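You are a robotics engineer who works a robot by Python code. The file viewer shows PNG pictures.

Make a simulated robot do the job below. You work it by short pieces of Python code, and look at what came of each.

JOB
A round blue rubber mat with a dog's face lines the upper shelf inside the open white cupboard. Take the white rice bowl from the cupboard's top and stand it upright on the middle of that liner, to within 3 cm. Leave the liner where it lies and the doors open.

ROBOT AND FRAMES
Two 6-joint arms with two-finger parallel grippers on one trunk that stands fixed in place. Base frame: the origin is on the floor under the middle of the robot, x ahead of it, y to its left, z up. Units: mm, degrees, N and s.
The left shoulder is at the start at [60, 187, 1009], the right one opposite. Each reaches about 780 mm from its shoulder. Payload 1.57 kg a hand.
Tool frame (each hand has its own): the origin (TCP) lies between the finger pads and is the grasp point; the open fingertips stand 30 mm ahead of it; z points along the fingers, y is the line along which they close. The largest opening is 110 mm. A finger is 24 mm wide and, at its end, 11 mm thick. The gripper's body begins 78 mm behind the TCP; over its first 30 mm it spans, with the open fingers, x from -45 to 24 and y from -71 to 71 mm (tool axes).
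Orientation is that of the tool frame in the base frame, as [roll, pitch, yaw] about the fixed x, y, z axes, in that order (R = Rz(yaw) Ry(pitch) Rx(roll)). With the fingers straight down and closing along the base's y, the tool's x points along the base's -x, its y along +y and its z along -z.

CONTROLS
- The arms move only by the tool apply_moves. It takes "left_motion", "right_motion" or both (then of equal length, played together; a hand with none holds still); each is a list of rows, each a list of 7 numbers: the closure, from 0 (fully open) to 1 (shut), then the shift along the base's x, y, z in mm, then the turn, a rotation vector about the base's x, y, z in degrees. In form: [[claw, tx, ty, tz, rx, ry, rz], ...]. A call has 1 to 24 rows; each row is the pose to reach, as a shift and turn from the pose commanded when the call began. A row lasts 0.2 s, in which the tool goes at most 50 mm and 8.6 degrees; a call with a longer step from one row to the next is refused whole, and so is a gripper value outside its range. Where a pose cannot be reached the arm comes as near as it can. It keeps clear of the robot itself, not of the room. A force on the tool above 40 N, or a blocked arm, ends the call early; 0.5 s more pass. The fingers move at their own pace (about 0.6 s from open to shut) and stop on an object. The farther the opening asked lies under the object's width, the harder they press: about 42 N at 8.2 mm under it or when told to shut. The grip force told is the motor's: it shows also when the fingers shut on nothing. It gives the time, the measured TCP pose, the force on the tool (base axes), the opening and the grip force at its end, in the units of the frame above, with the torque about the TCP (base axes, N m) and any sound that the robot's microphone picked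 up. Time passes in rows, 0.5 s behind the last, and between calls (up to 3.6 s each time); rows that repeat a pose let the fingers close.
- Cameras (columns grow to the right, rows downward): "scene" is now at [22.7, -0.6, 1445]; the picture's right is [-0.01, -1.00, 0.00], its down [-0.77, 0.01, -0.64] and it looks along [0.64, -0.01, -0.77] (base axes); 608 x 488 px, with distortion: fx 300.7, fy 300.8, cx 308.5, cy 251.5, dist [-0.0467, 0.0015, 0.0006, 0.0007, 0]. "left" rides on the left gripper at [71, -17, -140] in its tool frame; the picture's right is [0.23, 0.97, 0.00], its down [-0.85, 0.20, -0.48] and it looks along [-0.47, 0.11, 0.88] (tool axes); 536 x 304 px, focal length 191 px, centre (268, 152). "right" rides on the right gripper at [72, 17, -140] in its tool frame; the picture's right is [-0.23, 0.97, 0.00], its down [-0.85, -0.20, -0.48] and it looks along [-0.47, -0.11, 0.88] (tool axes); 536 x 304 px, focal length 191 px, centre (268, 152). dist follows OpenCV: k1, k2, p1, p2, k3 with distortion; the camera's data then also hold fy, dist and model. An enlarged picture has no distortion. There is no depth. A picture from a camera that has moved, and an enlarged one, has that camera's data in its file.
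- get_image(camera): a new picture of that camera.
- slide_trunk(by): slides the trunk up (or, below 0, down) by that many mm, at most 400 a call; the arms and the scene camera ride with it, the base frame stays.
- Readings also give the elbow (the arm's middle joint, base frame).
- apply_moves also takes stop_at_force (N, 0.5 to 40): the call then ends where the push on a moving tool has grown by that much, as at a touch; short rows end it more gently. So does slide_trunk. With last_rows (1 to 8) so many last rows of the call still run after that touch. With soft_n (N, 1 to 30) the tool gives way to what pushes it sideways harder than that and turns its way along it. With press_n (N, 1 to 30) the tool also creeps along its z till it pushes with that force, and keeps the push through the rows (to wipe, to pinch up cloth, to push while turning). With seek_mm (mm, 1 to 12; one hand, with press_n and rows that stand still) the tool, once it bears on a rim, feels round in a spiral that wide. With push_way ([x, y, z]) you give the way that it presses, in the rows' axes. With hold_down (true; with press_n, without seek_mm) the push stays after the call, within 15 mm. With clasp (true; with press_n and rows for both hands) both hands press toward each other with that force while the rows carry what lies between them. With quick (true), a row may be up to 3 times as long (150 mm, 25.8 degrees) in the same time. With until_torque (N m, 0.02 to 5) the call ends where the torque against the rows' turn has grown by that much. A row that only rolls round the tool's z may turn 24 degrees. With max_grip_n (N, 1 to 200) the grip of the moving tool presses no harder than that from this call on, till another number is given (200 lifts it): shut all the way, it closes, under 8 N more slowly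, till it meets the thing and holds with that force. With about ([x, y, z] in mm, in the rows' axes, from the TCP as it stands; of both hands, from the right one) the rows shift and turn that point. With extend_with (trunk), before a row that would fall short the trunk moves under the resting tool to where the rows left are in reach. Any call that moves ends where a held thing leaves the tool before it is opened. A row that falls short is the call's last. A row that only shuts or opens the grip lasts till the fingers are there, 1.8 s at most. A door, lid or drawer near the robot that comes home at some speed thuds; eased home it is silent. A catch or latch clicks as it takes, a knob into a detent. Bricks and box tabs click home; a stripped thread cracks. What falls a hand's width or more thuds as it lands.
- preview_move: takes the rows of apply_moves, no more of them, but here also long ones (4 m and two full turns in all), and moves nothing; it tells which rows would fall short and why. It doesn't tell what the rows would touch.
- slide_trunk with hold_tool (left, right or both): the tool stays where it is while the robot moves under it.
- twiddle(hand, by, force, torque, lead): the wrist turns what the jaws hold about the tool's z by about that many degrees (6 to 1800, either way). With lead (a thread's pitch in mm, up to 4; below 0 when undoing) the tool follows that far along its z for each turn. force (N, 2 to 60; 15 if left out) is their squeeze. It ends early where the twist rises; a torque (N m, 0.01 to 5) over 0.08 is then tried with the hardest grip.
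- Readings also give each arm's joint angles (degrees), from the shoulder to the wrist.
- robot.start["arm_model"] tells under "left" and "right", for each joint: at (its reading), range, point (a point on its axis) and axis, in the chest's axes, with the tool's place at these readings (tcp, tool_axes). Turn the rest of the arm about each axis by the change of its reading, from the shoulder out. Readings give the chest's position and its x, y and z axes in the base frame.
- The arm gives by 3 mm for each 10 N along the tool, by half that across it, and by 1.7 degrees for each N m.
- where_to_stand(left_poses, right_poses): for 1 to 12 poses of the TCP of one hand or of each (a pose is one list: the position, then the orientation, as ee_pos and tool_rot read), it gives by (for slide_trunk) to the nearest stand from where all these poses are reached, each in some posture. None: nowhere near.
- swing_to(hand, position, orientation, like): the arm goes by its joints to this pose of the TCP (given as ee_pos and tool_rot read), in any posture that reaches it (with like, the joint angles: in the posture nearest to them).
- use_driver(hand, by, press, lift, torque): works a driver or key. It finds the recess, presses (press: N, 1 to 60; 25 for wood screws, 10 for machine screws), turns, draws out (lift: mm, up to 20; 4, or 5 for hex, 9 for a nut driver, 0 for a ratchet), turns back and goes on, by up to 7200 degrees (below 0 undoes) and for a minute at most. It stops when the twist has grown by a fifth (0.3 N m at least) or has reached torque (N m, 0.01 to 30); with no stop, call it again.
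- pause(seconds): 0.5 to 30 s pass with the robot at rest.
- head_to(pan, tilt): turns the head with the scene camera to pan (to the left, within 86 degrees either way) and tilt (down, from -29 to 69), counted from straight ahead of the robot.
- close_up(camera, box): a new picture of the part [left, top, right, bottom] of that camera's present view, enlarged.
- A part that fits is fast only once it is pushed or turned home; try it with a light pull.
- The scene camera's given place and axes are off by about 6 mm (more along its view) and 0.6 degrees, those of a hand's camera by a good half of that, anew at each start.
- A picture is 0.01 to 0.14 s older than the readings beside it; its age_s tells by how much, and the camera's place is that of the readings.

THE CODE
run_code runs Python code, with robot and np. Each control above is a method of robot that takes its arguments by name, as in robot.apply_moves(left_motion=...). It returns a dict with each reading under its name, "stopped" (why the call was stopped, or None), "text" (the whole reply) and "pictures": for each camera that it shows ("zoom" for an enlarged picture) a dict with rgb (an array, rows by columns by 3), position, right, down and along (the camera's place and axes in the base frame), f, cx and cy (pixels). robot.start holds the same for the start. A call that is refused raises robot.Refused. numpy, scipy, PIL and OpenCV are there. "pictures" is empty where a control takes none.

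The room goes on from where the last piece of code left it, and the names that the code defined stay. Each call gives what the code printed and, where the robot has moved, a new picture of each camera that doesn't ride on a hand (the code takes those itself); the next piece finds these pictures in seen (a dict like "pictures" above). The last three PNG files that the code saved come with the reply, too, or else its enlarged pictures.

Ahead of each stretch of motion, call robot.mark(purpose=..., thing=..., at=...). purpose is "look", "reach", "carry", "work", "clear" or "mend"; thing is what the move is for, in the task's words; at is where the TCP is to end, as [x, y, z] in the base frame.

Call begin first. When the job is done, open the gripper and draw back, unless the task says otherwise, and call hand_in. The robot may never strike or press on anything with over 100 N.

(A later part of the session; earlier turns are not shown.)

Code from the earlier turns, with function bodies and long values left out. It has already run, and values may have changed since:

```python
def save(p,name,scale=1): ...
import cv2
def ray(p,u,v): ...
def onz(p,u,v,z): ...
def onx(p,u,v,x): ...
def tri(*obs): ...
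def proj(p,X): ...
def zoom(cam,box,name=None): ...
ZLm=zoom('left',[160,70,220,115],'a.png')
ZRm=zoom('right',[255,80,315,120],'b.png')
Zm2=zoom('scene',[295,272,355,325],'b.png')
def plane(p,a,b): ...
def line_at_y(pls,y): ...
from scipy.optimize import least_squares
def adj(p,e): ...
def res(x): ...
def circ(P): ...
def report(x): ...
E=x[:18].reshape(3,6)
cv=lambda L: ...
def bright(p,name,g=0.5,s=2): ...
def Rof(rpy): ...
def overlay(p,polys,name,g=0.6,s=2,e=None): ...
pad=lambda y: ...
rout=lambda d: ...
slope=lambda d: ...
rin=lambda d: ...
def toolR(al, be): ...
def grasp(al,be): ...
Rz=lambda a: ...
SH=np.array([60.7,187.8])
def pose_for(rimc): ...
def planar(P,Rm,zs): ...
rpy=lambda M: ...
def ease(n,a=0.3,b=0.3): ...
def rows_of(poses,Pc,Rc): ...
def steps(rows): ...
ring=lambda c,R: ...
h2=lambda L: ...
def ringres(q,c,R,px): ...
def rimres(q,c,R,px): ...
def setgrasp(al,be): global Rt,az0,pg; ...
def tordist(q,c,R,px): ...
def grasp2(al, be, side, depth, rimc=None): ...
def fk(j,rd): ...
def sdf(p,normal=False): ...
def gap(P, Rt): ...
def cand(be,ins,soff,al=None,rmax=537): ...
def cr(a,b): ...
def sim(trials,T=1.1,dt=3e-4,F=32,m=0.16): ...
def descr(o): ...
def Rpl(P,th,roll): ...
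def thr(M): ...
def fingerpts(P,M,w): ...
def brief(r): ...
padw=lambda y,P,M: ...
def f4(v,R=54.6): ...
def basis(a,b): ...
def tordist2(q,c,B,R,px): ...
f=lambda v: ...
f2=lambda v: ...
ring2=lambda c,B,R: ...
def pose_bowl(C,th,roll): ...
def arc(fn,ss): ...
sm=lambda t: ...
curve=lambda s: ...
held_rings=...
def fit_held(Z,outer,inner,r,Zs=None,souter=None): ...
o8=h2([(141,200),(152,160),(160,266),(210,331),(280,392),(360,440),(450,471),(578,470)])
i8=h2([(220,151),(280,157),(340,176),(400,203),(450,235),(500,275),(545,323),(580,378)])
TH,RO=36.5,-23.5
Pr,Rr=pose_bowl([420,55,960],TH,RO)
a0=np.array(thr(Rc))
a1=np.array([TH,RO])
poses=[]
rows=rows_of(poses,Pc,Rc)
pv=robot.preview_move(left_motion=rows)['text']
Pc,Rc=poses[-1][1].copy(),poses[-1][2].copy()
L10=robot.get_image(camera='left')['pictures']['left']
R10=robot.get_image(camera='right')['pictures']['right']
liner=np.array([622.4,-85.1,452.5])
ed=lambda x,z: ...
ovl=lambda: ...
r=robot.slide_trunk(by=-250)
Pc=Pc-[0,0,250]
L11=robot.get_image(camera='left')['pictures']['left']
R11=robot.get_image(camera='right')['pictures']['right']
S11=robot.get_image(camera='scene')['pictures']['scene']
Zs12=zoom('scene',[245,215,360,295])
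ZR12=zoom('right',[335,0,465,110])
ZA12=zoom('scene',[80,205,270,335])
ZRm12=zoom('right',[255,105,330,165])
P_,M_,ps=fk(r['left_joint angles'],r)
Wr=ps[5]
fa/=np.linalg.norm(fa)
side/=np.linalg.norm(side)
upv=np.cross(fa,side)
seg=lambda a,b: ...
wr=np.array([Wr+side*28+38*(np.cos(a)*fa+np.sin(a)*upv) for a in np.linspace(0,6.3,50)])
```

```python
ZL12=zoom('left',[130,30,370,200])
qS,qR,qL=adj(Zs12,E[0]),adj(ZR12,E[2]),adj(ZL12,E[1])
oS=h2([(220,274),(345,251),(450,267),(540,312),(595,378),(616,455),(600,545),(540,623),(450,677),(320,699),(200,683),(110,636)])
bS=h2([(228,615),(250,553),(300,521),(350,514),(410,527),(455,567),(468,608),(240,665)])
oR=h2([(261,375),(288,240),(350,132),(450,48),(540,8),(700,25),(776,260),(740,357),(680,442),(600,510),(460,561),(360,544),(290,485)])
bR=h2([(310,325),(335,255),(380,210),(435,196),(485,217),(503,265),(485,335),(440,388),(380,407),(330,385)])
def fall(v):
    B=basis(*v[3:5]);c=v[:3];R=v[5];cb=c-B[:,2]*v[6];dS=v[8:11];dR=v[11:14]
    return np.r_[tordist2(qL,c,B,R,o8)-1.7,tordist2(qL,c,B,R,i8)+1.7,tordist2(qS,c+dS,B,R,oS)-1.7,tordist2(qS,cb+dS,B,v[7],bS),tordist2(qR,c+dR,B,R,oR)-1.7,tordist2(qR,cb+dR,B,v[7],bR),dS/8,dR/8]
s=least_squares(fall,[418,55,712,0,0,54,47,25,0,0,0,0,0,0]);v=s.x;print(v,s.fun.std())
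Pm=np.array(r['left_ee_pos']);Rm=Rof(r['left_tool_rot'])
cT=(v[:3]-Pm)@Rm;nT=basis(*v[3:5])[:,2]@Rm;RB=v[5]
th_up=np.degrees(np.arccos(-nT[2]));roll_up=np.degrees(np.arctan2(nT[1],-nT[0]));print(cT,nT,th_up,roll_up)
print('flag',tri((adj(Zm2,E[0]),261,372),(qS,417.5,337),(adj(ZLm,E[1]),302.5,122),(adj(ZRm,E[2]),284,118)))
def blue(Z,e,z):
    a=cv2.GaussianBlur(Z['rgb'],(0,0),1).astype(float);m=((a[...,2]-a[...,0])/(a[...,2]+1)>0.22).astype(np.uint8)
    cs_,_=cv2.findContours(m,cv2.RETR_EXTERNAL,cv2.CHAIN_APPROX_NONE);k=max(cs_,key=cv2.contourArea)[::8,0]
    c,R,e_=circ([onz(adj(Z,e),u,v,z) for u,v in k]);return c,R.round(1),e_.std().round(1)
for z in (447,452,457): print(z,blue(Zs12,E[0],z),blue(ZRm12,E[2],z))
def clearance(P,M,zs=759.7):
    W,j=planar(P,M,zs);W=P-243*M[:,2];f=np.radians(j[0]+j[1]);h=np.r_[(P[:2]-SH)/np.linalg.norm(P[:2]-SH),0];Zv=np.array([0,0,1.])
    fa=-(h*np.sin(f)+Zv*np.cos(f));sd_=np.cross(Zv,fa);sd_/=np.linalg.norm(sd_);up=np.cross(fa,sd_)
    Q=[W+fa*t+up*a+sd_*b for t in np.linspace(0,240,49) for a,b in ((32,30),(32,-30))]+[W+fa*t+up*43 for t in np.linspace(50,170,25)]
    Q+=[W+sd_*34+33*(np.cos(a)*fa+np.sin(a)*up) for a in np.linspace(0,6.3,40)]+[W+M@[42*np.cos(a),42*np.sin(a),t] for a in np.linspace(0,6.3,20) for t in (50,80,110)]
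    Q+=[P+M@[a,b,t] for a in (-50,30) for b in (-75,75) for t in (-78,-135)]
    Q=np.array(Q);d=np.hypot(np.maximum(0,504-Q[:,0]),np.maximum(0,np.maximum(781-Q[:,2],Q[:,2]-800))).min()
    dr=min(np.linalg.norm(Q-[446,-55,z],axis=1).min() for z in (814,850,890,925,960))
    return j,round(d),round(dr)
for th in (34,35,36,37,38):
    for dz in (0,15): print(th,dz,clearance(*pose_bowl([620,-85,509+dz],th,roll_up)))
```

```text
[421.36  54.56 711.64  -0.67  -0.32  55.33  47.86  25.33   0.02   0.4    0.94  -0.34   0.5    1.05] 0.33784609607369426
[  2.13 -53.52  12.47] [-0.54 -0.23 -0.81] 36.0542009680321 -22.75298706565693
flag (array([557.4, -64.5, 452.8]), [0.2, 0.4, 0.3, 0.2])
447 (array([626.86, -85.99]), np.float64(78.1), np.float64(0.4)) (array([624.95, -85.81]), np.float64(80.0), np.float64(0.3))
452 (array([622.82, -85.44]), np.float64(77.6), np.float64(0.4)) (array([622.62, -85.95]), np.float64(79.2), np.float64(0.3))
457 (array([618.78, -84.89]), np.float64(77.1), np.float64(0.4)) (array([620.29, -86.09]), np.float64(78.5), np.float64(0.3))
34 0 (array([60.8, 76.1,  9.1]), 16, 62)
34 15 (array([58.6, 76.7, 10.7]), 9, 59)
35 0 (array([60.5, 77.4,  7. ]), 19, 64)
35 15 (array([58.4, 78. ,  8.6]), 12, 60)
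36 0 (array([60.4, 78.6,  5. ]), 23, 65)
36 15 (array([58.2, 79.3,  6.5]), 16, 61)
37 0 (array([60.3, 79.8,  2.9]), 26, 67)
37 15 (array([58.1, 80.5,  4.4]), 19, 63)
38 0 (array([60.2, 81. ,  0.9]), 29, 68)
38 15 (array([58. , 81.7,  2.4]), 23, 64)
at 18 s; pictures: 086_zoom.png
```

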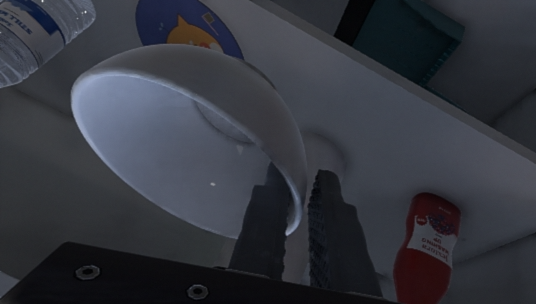

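```python
liner=np.array([622.7,-85.6,452.5])
TH,RO=37.0,-22.8
Ph,Rh=pose_bowl([618,-83,524],TH,RO)
a0=np.array(thr(Rc));a1=np.array([TH,RO]);Pst=Pc.copy();ctrl=(Pst+Ph)/2+[0,0,-15]
ss=ease(14,.3,.5);Ps=arc(lambda s:(1-s)**2*Pst+2*s*(1-s)*ctrl+s*s*Ph,ss)
poses=[(1,P,Rpl(P,*(a0+(a1-a0)*s))) for s,P in zip(ss,Ps)]
ok=True
for cl,P,M in poses:
    k=clearance(P,M);print((P+M@cT).round(),k);ok&=k[1]>=18 and k[2]>40 and k[0][1]<145
rows=rows_of(poses,Pc,Rc);print(steps(rows))
pv=robot.preview_move(left_motion=rows)['text'];print(pv,ok)
if ok and 'every row is in reach' in pv:
    robot.mark(purpose='carry',thing='white rice bowl',at=[float(v) for v in pose_bowl([622,-85.6,510],36.2,RO)[0]])
    r=robot.apply_moves(left_motion=rows);brief(r)
    Pc,Rc=poses[-1][1].copy(),poses[-1][2].copy();print(Pc,rpy(Rc))
    Pm=np.array(r['left_ee_pos']);Rm=Rof(r['left_tool_rot']);print('bowl',Pm+Rm@cT,Rm@nT)
    L13=robot.get_image(camera='left')['pictures']['left'];R13=zoom('right',[200,40,420,190]);S13=zoom('scene',[250,175,390,300])
    ovl=lambda:held_rings(r)+[ring(liner,78.7)]
    overlay(L13,ovl(),'a.png',g=0.7,e=E[1]);overlay(R13,ovl(),'b.png',g=0.7,e=E[2]);overlay(S13,ovl(),'c.png',g=0.7,e=E[0])
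```

```text
[426.  53. 706.] (array([ -4.1, 137.3,  10.3]), 87, 115)
[434.  48. 697.] (array([ -1.1, 136.5,   8.1]), 78, 108)
[447.  38. 683.] (array([  3.7, 134.8,   4.9]), 65, 100)
[465.  25. 664.] (array([ 10.4, 131.7,   1.3]), 48, 95)
[487.   9. 641.] (array([ 18.2, 126.9,  -1.8]), 42, 80)
[510.  -7. 618.] (array([ 25.6, 121.2,  -3.5]), 36, 79)
[533. -24. 596.] (array([ 32.8, 114.4,  -3.9]), 35, 93)
[555. -39. 576.] (array([ 39.3, 107.2,  -3.3]), 39, 84)
[574. -52. 560.] (array([ 44.7, 100.3,  -1.9]), 37, 77)
[590. -63. 547.] (array([49.3, 94.1, -0.3]), 29, 73)
[602. -72. 537.] (array([52.9, 88.9,  1.3]), 25, 69)
[611. -78. 530.] (array([55.5, 84.9,  2.6]), 22, 66)
[616. -82. 525.] (array([57.1, 82.4,  3.5]), 21, 65)
[618. -83. 524.] (array([57.6, 81.5,  3.8]), 21, 64)
(array([ 4.4, 13.1, 21.8, 30.5, 36.4, 36.5, 36.5, 33.9, 28.7, 23.5, 18.3, 13.1,  7.8,  2.6]), array([0.2, 0.6, 0.9, 1.2, 1.3, 1.1, 1. , 0.9, 0.7, 0.5, 0.4, 0.3, 0.2, 0.1]))
every row is in reach True
t 22.3
stopped None
left_ee_pos [612.8, -30.8, 524.6]
left_tool_rot [-163.5, 33.8, -173.3]
left_ft_force [0.4, 0.0, -2.6]
left_wrist_torque [0.1, 0.0, 0.01]
left_grip_width 12.8
left_finger_force 29.1
left_joint angles [-21.5, 56.6, 0.0, 82.7, -0.6, 3.4, 23.7]
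left_elbow [298.7, 94.6, 889.2]
right_ee_pos [445.6, -119.6, 844.0]
chest position [2.1, -0.5, 757.9]
>> left joints allow a turn about the tool's z of: [210.0, -160.0]
[615.23 -28.1  522.66] [-163.72   33.7  -173.51]
bowl [615.65 -85.7  526.11] [-0.02  0.01  1.  ]
at 22 s; pictures: scene, a.png, b.png, c.png
```

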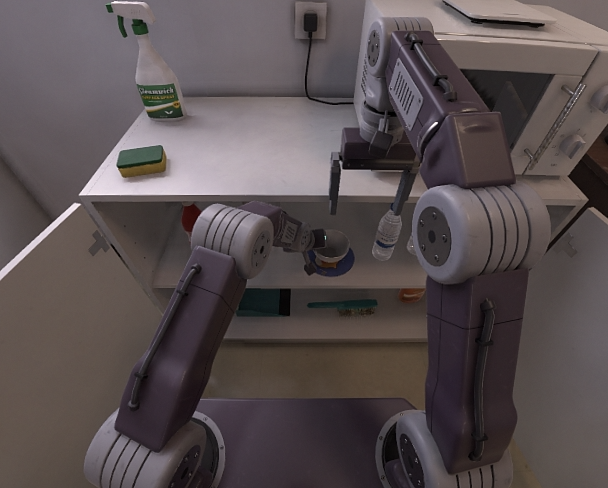

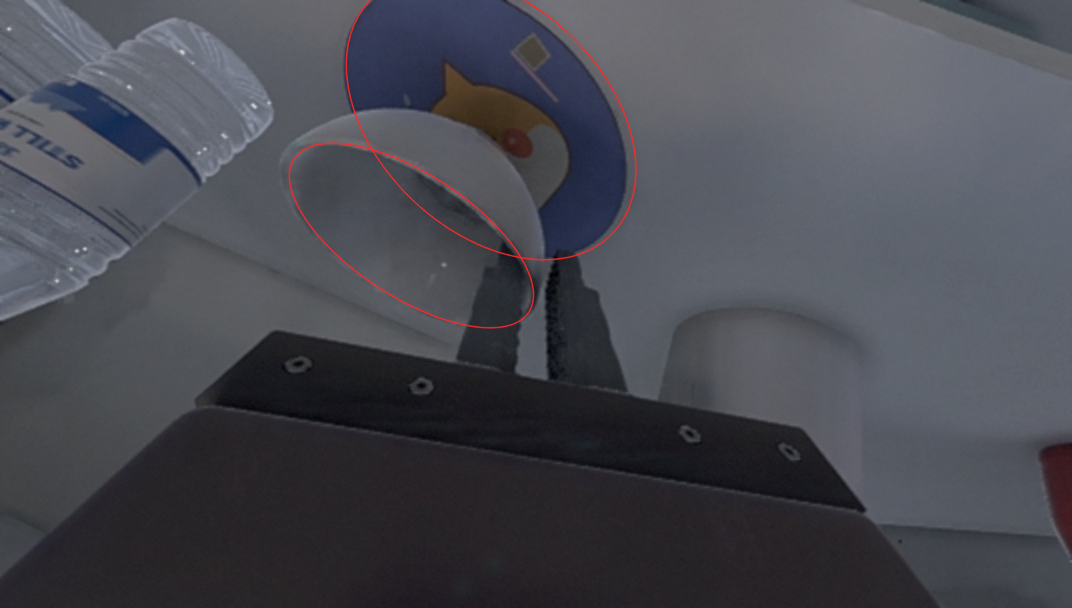

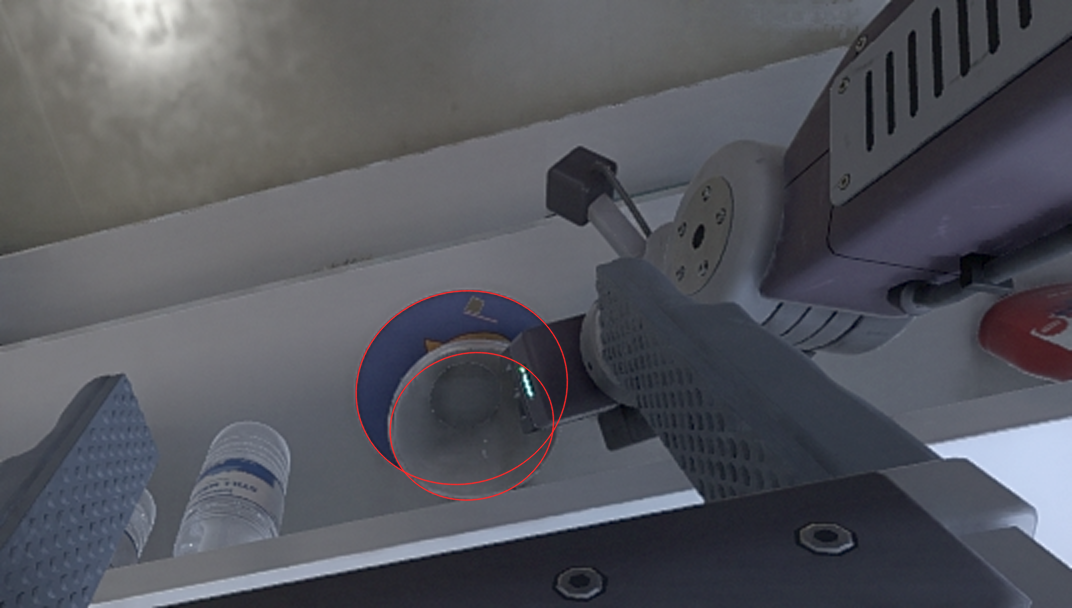

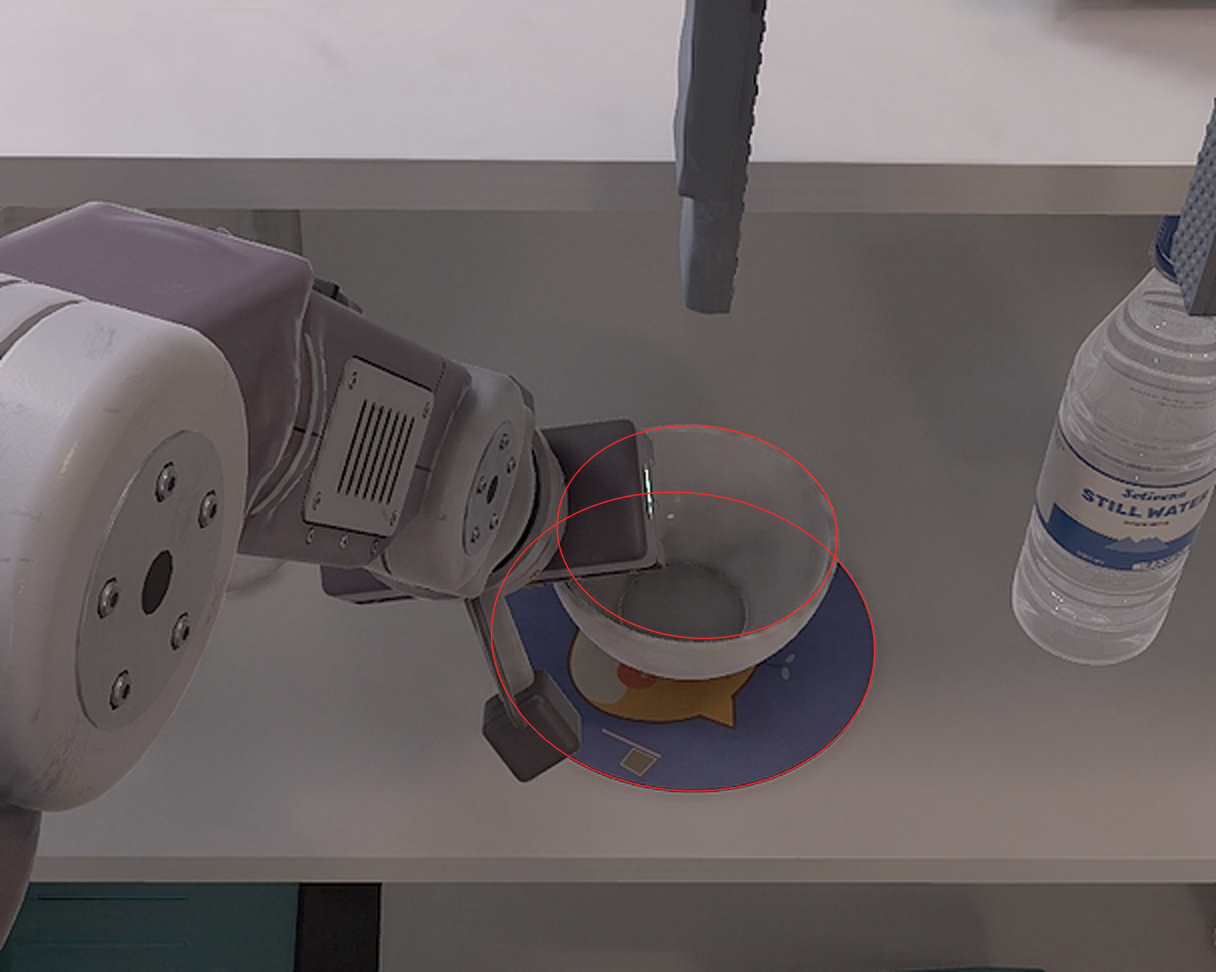

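```python
poses=[]
for dx,dz in [(1.5,1.5),(4,4.5),(6,8),(6.5,11),(6.5,13),(6.5,14.6),(6.5,16.2),(6.5,17.8),(6.5,19.4),(6.5,21),(6.5,22.6),(6.5,24.2),(6.5,25.8)]:
    P,M=pose_bowl([618+dx,-83,524-dz],37-0.9*dx/6.5,RO);poses.append((1,P,M))
rows=rows_of(poses,Pc,Rc)
off=np.array(r['left_ee_pos'])-Pc
robot.mark(purpose='carry',thing='white rice bowl',at=[float(v) for v in poses[6][1]])
r=robot.apply_moves(left_motion=rows,stop_at_force=3);brief(r)
Pm=np.array(r['left_ee_pos']);Rm=Rof(r['left_tool_rot']);print('bowl',Pm+Rm@cT,Rm@nT)
L14=robot.get_image(camera='left')['pictures']['left'];S14=zoom('scene',[285,215,375,290])
overlay(L14,ovl(),'a.png',g=0.7,e=E[1]);overlay(S14,ovl(),'c.png',g=0.7,e=E[0])
```

```text
t 25.1
stopped stopped in row 11 (left hand): the force on the tool changed by as much as was asked; the commanded pose now lies on the row's line, as far along as the tool got
left_ee_pos [618.4, -28.4, 508.3]
left_tool_rot [-163.9, 33.1, -173.6]
left_ft_force [0.8, -0.9, -1.1]
left_wrist_torque [0.03, -0.03, 0.01]
left_grip_width 12.8
left_finger_force 29.1
left_joint angles [-21.1, 60.1, 0.0, 79.1, 2.4, 4.4, 20.3]
left_elbow [308.0, 91.8, 872.1]
right_ee_pos [445.5, -119.7, 844.0]
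chest position [2.0, -0.5, 757.9]
>> left joints allow a turn about the tool's z of: [200.0, -160.0]
>> stopped in row 11 (left hand): the force on the tool changed by as much as was asked; the commanded pose now lies on the row's line, as far along as the tool got
bowl [621.19 -83.31 509.54] [-0.    0.01  1.  ]
at 25 s; pictures: scene, a.png, c.png
```

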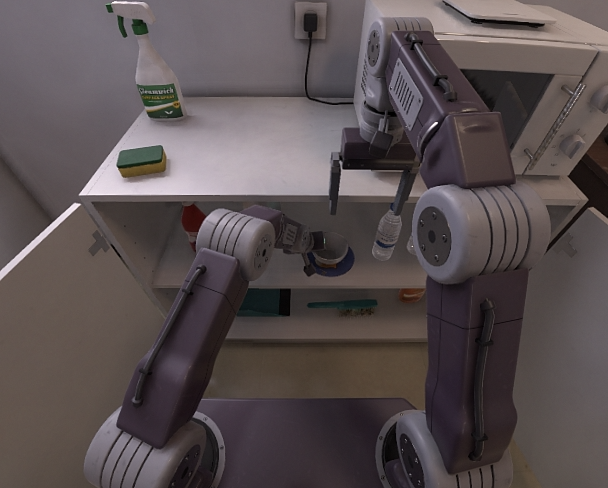

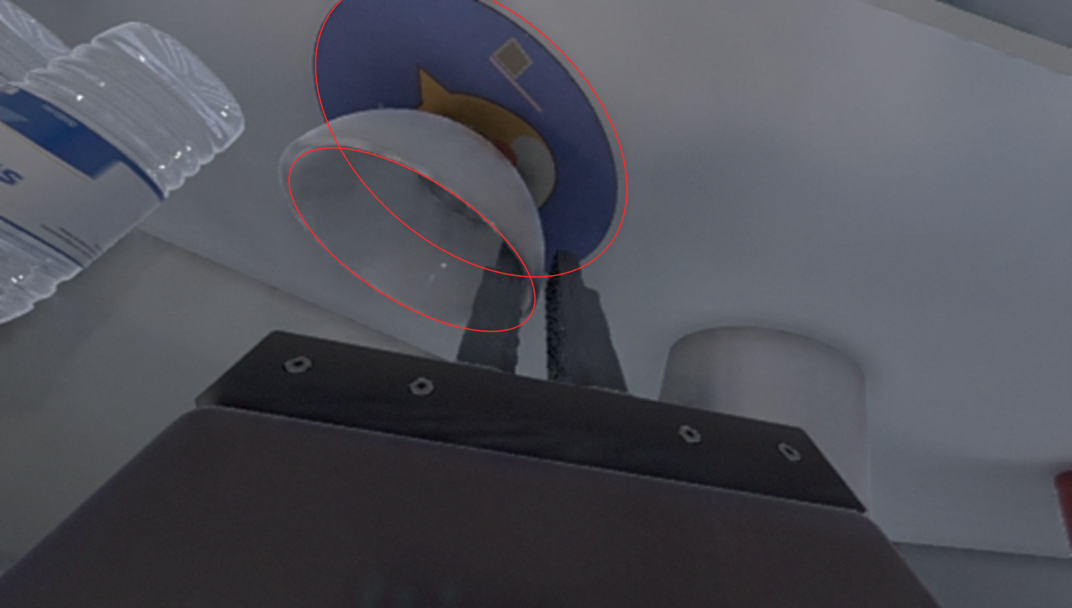

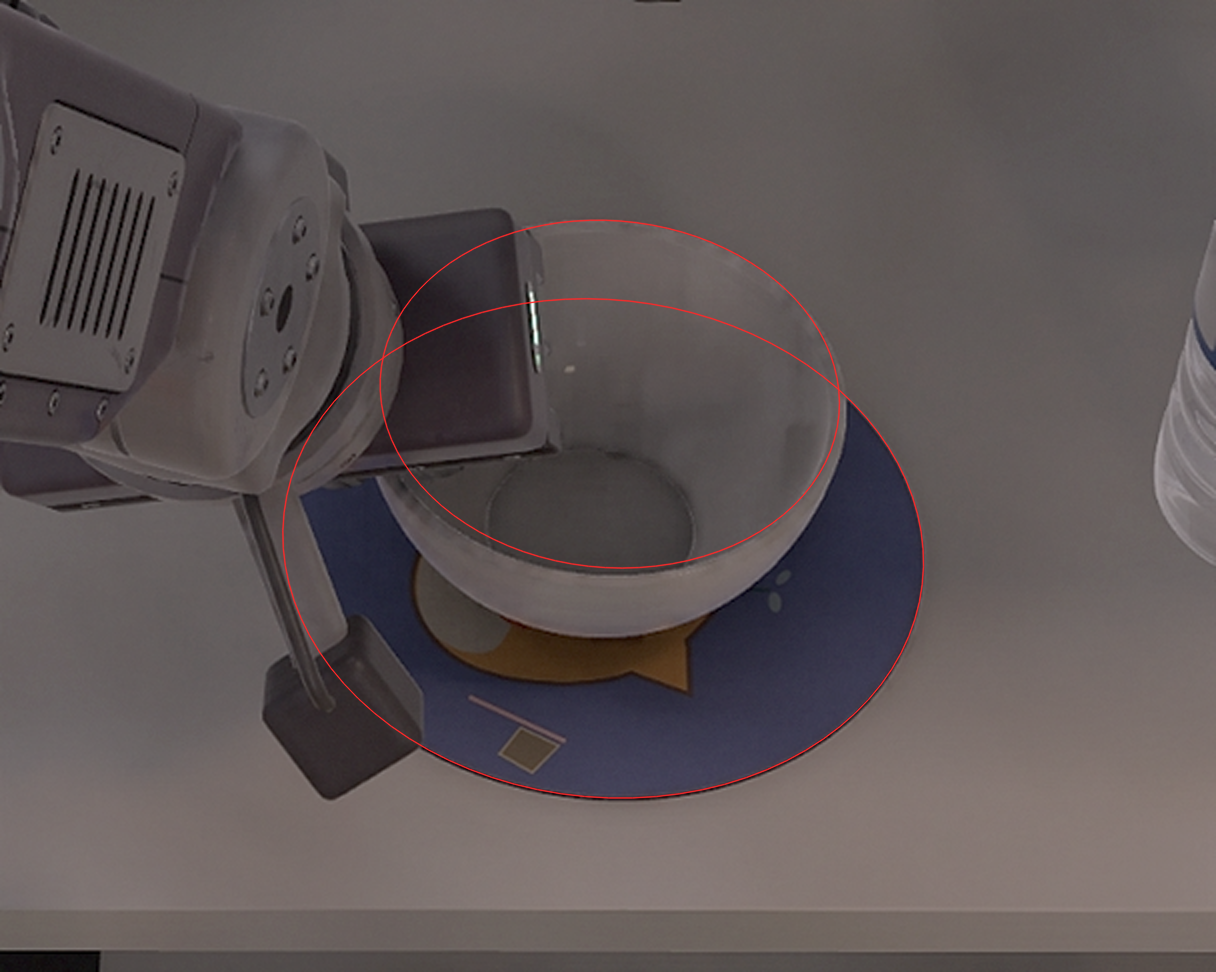

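```python
bowlP=Pm+Rm@cT+[0,0,1.7]
Pc=Pm-off;Rc=Rpl(Pc,36.1,RO)
h=np.r_[(Pc[:2]-SH)/np.linalg.norm(Pc[:2]-SH),0]
Pst=Pc.copy();c1=Pst-55*Rc[:,2];Pe=Pst-190*h+[0,0,105];c2=Pst-70*h+[0,0,80]
cub=lambda s:(1-s)**3*Pst+3*s*(1-s)**2*c1+3*s*s*(1-s)*c2+s**3*Pe
OP3=1-38/110
ss=ease(11,.55,.3);Ps=arc(cub,ss)
poses=[(1-22/110,Pst,Rc),(OP3,Pst,Rc)]+[(OP3,P,Rc) for P in Ps]
ok=True
for P in arc(cub,np.linspace(0,1,24)):
    k=clearance(P,Rc);fp=fingerpts(P+off,Rc,38)-bowlP;g_=sdf(fp).min();print(P.round(),k,round(g_,1));ok&=k[1]>=15 and g_>7
rows=rows_of(poses,Pc,Rc);print(steps(rows))
pv=robot.preview_move(left_motion=rows)['text'];print(pv,ok)
if ok and 'every row is in reach' in pv:
    robot.mark(purpose='clear',thing='white rice bowl',at=[float(v) for v in Pe])
    r=robot.apply_moves(left_motion=rows);brief(r)
    L15=robot.get_image(camera='left')['pictures']['left'];S15=zoom('scene',[285,215,375,290]);R15=zoom('right',[245,100,340,175])
    o_=[ring(bowlP-[0,0,1.7],RB),ring(liner,78.7)]
    overlay(L15,o_,'a.png',g=0.7,e=E[1]);overlay(R15,[],'b.png',g=0.7,e=E[2]);overlay(S15,o_[1:],'c.png',g=0.7,e=E[0])
```

```text
[621. -26. 506.] (array([60.9, 78. ,  5. ]), 21, 69) 10.1
[615. -24. 514.] (array([58.8, 80.7,  4.4]), 22, 68) 11.3
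[610. -21. 522.] (array([56.7, 83.2,  3.9]), 22, 67) 11.0
[604. -19. 529.] (array([54.7, 85.8,  3.4]), 22, 67) 10.4
[598. -17. 536.] (array([52.7, 88.3,  2.9]), 22, 67) 9.4
[591. -14. 543.] (array([50.7, 90.9,  2.3]), 23, 67) 9.1
[584. -12. 549.] (array([48.7, 93.4,  1.7]), 25, 68) 13.6
[577.  -9. 555.] (array([46.8, 96. ,  1.1]), 28, 68) 20.6
[570.  -6. 561.] (array([44.9, 98.5,  0.5]), 33, 68) 28.5
[562.  -3. 566.] (array([ 43. , 101.1,  -0.2]), 37, 69) 36.0
[555.  -0. 571.] (array([ 41.1, 103.6,  -0.9]), 37, 71) 44.0
[547.   3. 576.] (array([ 39.3, 106.2,  -1.6]), 39, 74) 52.3
[538.   6. 580.] (array([ 37.5, 108.7,  -2.3]), 43, 78) 60.8
[530.   9. 584.] (array([ 35.8, 111.2,  -3. ]), 45, 82) 69.4
[522.  12. 588.] (array([ 34. , 113.6,  -3.8]), 44, 88) 77.8
[513.  15. 591.] (array([ 32.3, 116.1,  -4.5]), 45, 82) 86.1
[505.  19. 594.] (array([ 30.6, 118.5,  -5.2]), 48, 78) 94.3
[496.  22. 597.] (array([ 29. , 120.9,  -6. ]), 53, 75) 102.4
[487.  25. 600.] (array([ 27.3, 123.2,  -6.7]), 59, 73) 110.6
[479.  29. 602.] (array([ 25.7, 125.6,  -7.4]), 66, 73) 118.9
[470.  32. 605.] (array([ 24.1, 127.9,  -8.1]), 73, 74) 127.3
[461.  35. 607.] (array([ 22.5, 130.2,  -8.8]), 81, 76) 135.8
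[452.  39. 609.] (array([ 20.9, 132.4,  -9.4]), 85, 80) 144.4
[443.  42. 611.] (array([ 19.3, 134.7, -10. ]), 90, 85) 153.0
(array([ 0. ,  0. ,  2.9,  8.7, 14.6, 20.4, 26.2, 32. , 35.2, 34.8, 26.7, 16. ,  5.3]), array([0., 0., 0., 0., 0., 0., 0., 0., 0., 0., 0., 0., 0.]))
every row is in reach True
t 29.1
stopped None
left_ee_pos [444.1, 40.1, 609.8]
left_tool_rot [-164.1, 32.6, -173.5]
left_ft_force [-0.3, -0.3, 0.4]
left_wrist_torque [-0.01, 0.0, -0.03]
left_grip_width 37.7
left_finger_force 0.0
left_joint angles [-21.0, 19.4, 0.0, 134.3, -1.5, -9.7, 24.2]
left_elbow [177.8, 141.1, 1016.2]
right_ee_pos [445.5, -119.4, 843.9]
chest position [1.3, 1.3, 757.7]
>> left joints allow a turn about the tool's z of: [200.0, -150.0]
at 29 s; pictures: scene, a.png, b.png, c.png
```

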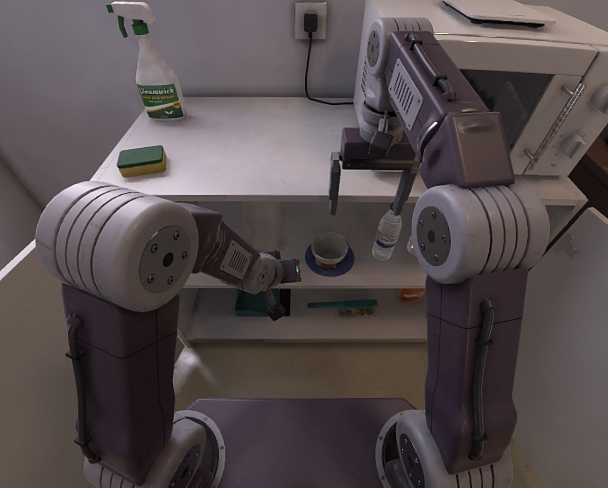

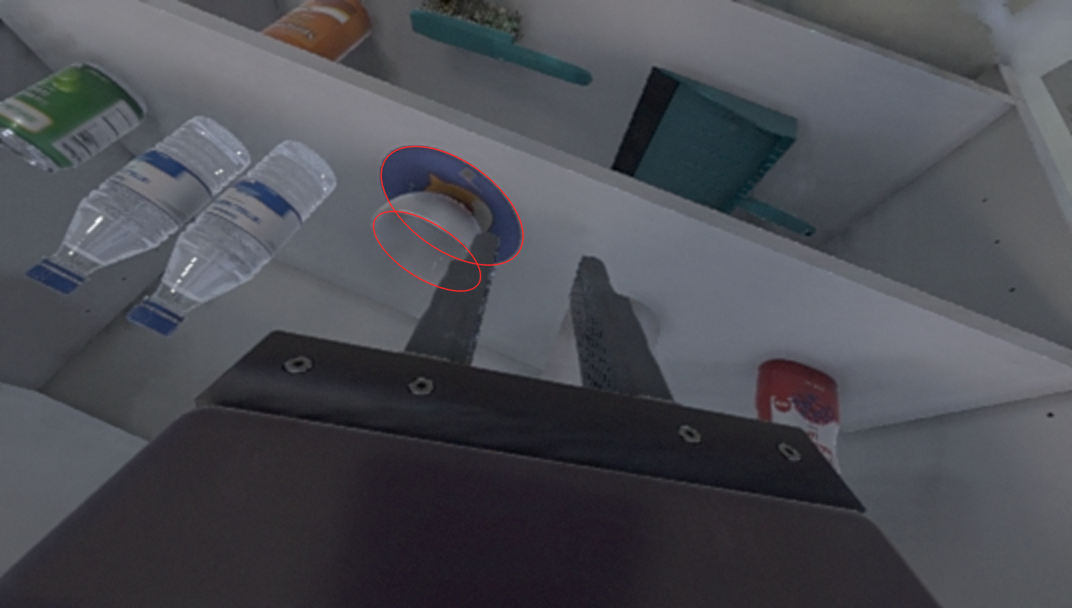

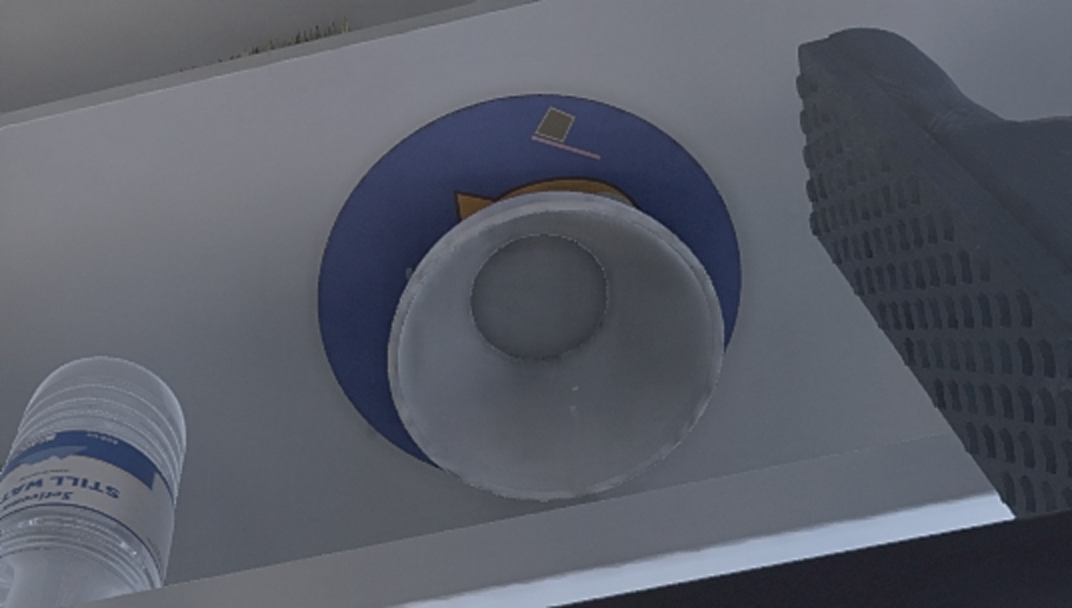

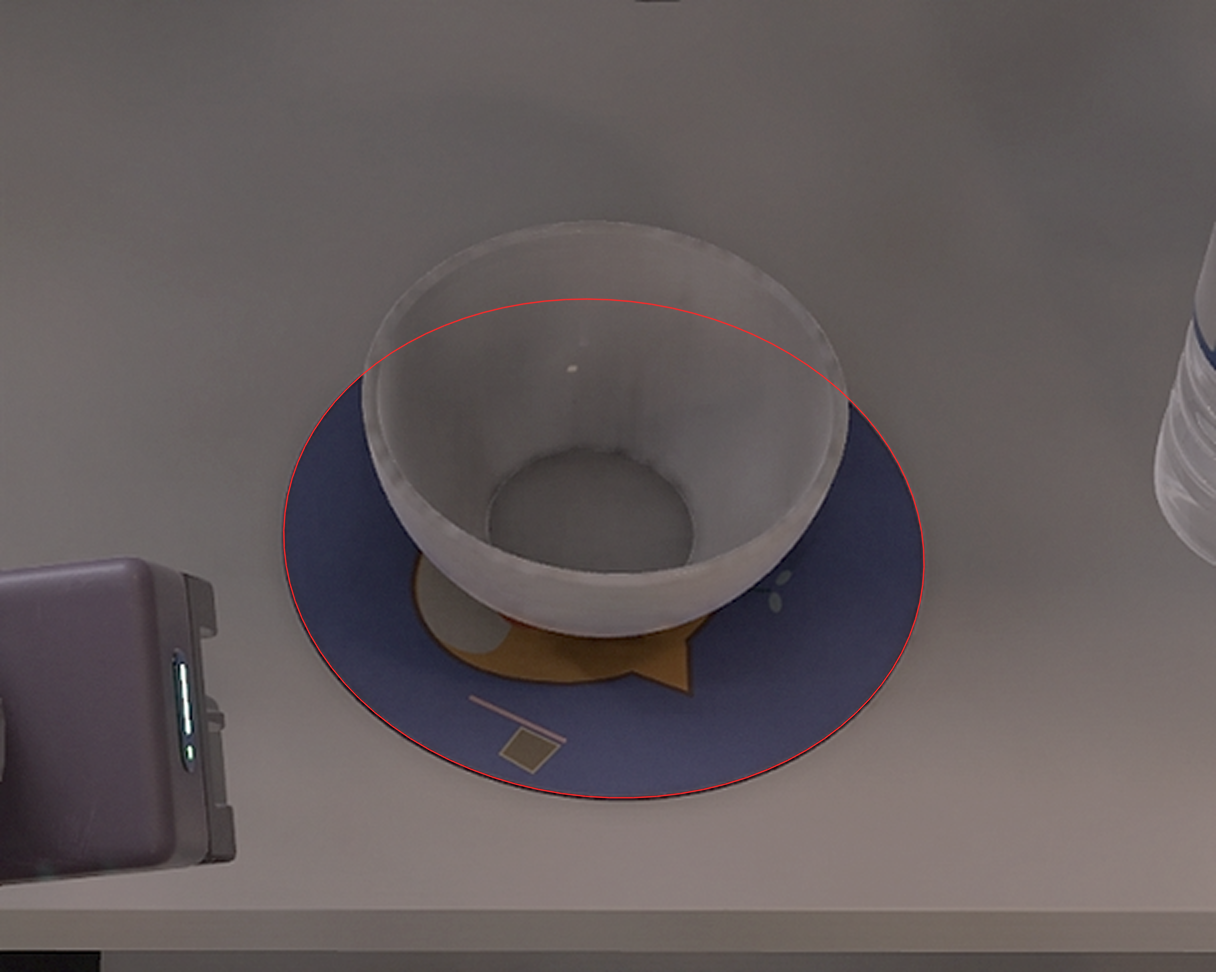

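```python
for nm,Z,e,rim,mat in [('scene',S15,E[0],[(362,400),(385,318),(470,245),(590,220),(720,250),(810,320),(849,410)],[(283,535),(310,430),(360,703),(480,773),(620,799),(780,763),(880,680),(924,560),(890,450)]),
                       ('right',R15,E[2],[(388,360),(410,280),(560,192),(690,250),(724,340),(690,432),(550,500),(440,467)],[(318,300),(350,195),(440,118),(545,94),(660,131),(720,195),(741,270),(360,414)])]:
    q=adj(Z,e);cb,Rb,_=circ([onz(q,u,v,510) for u,v in h2(rim)]);cm,Rm_,_=circ([onz(q,u,v,452.5) for u,v in h2(mat)])
    print(nm,'bowl',cb,round(Rb,1),'liner',cm,round(Rm_,1),'offset',np.linalg.norm(cb-cm).round(1))
```

```text
scene bowl [617.62 -81.64] 56.7 liner [622.77 -85.2 ] 78.9 offset 6.3
right bowl [618.28 -81.47] 57.3 liner [623.15 -85.  ] 78.8 offset 6.0
at 29 s; pictures: none, as the robot has not moved
```

Request:
hand_in()

```text
Handed in.
```

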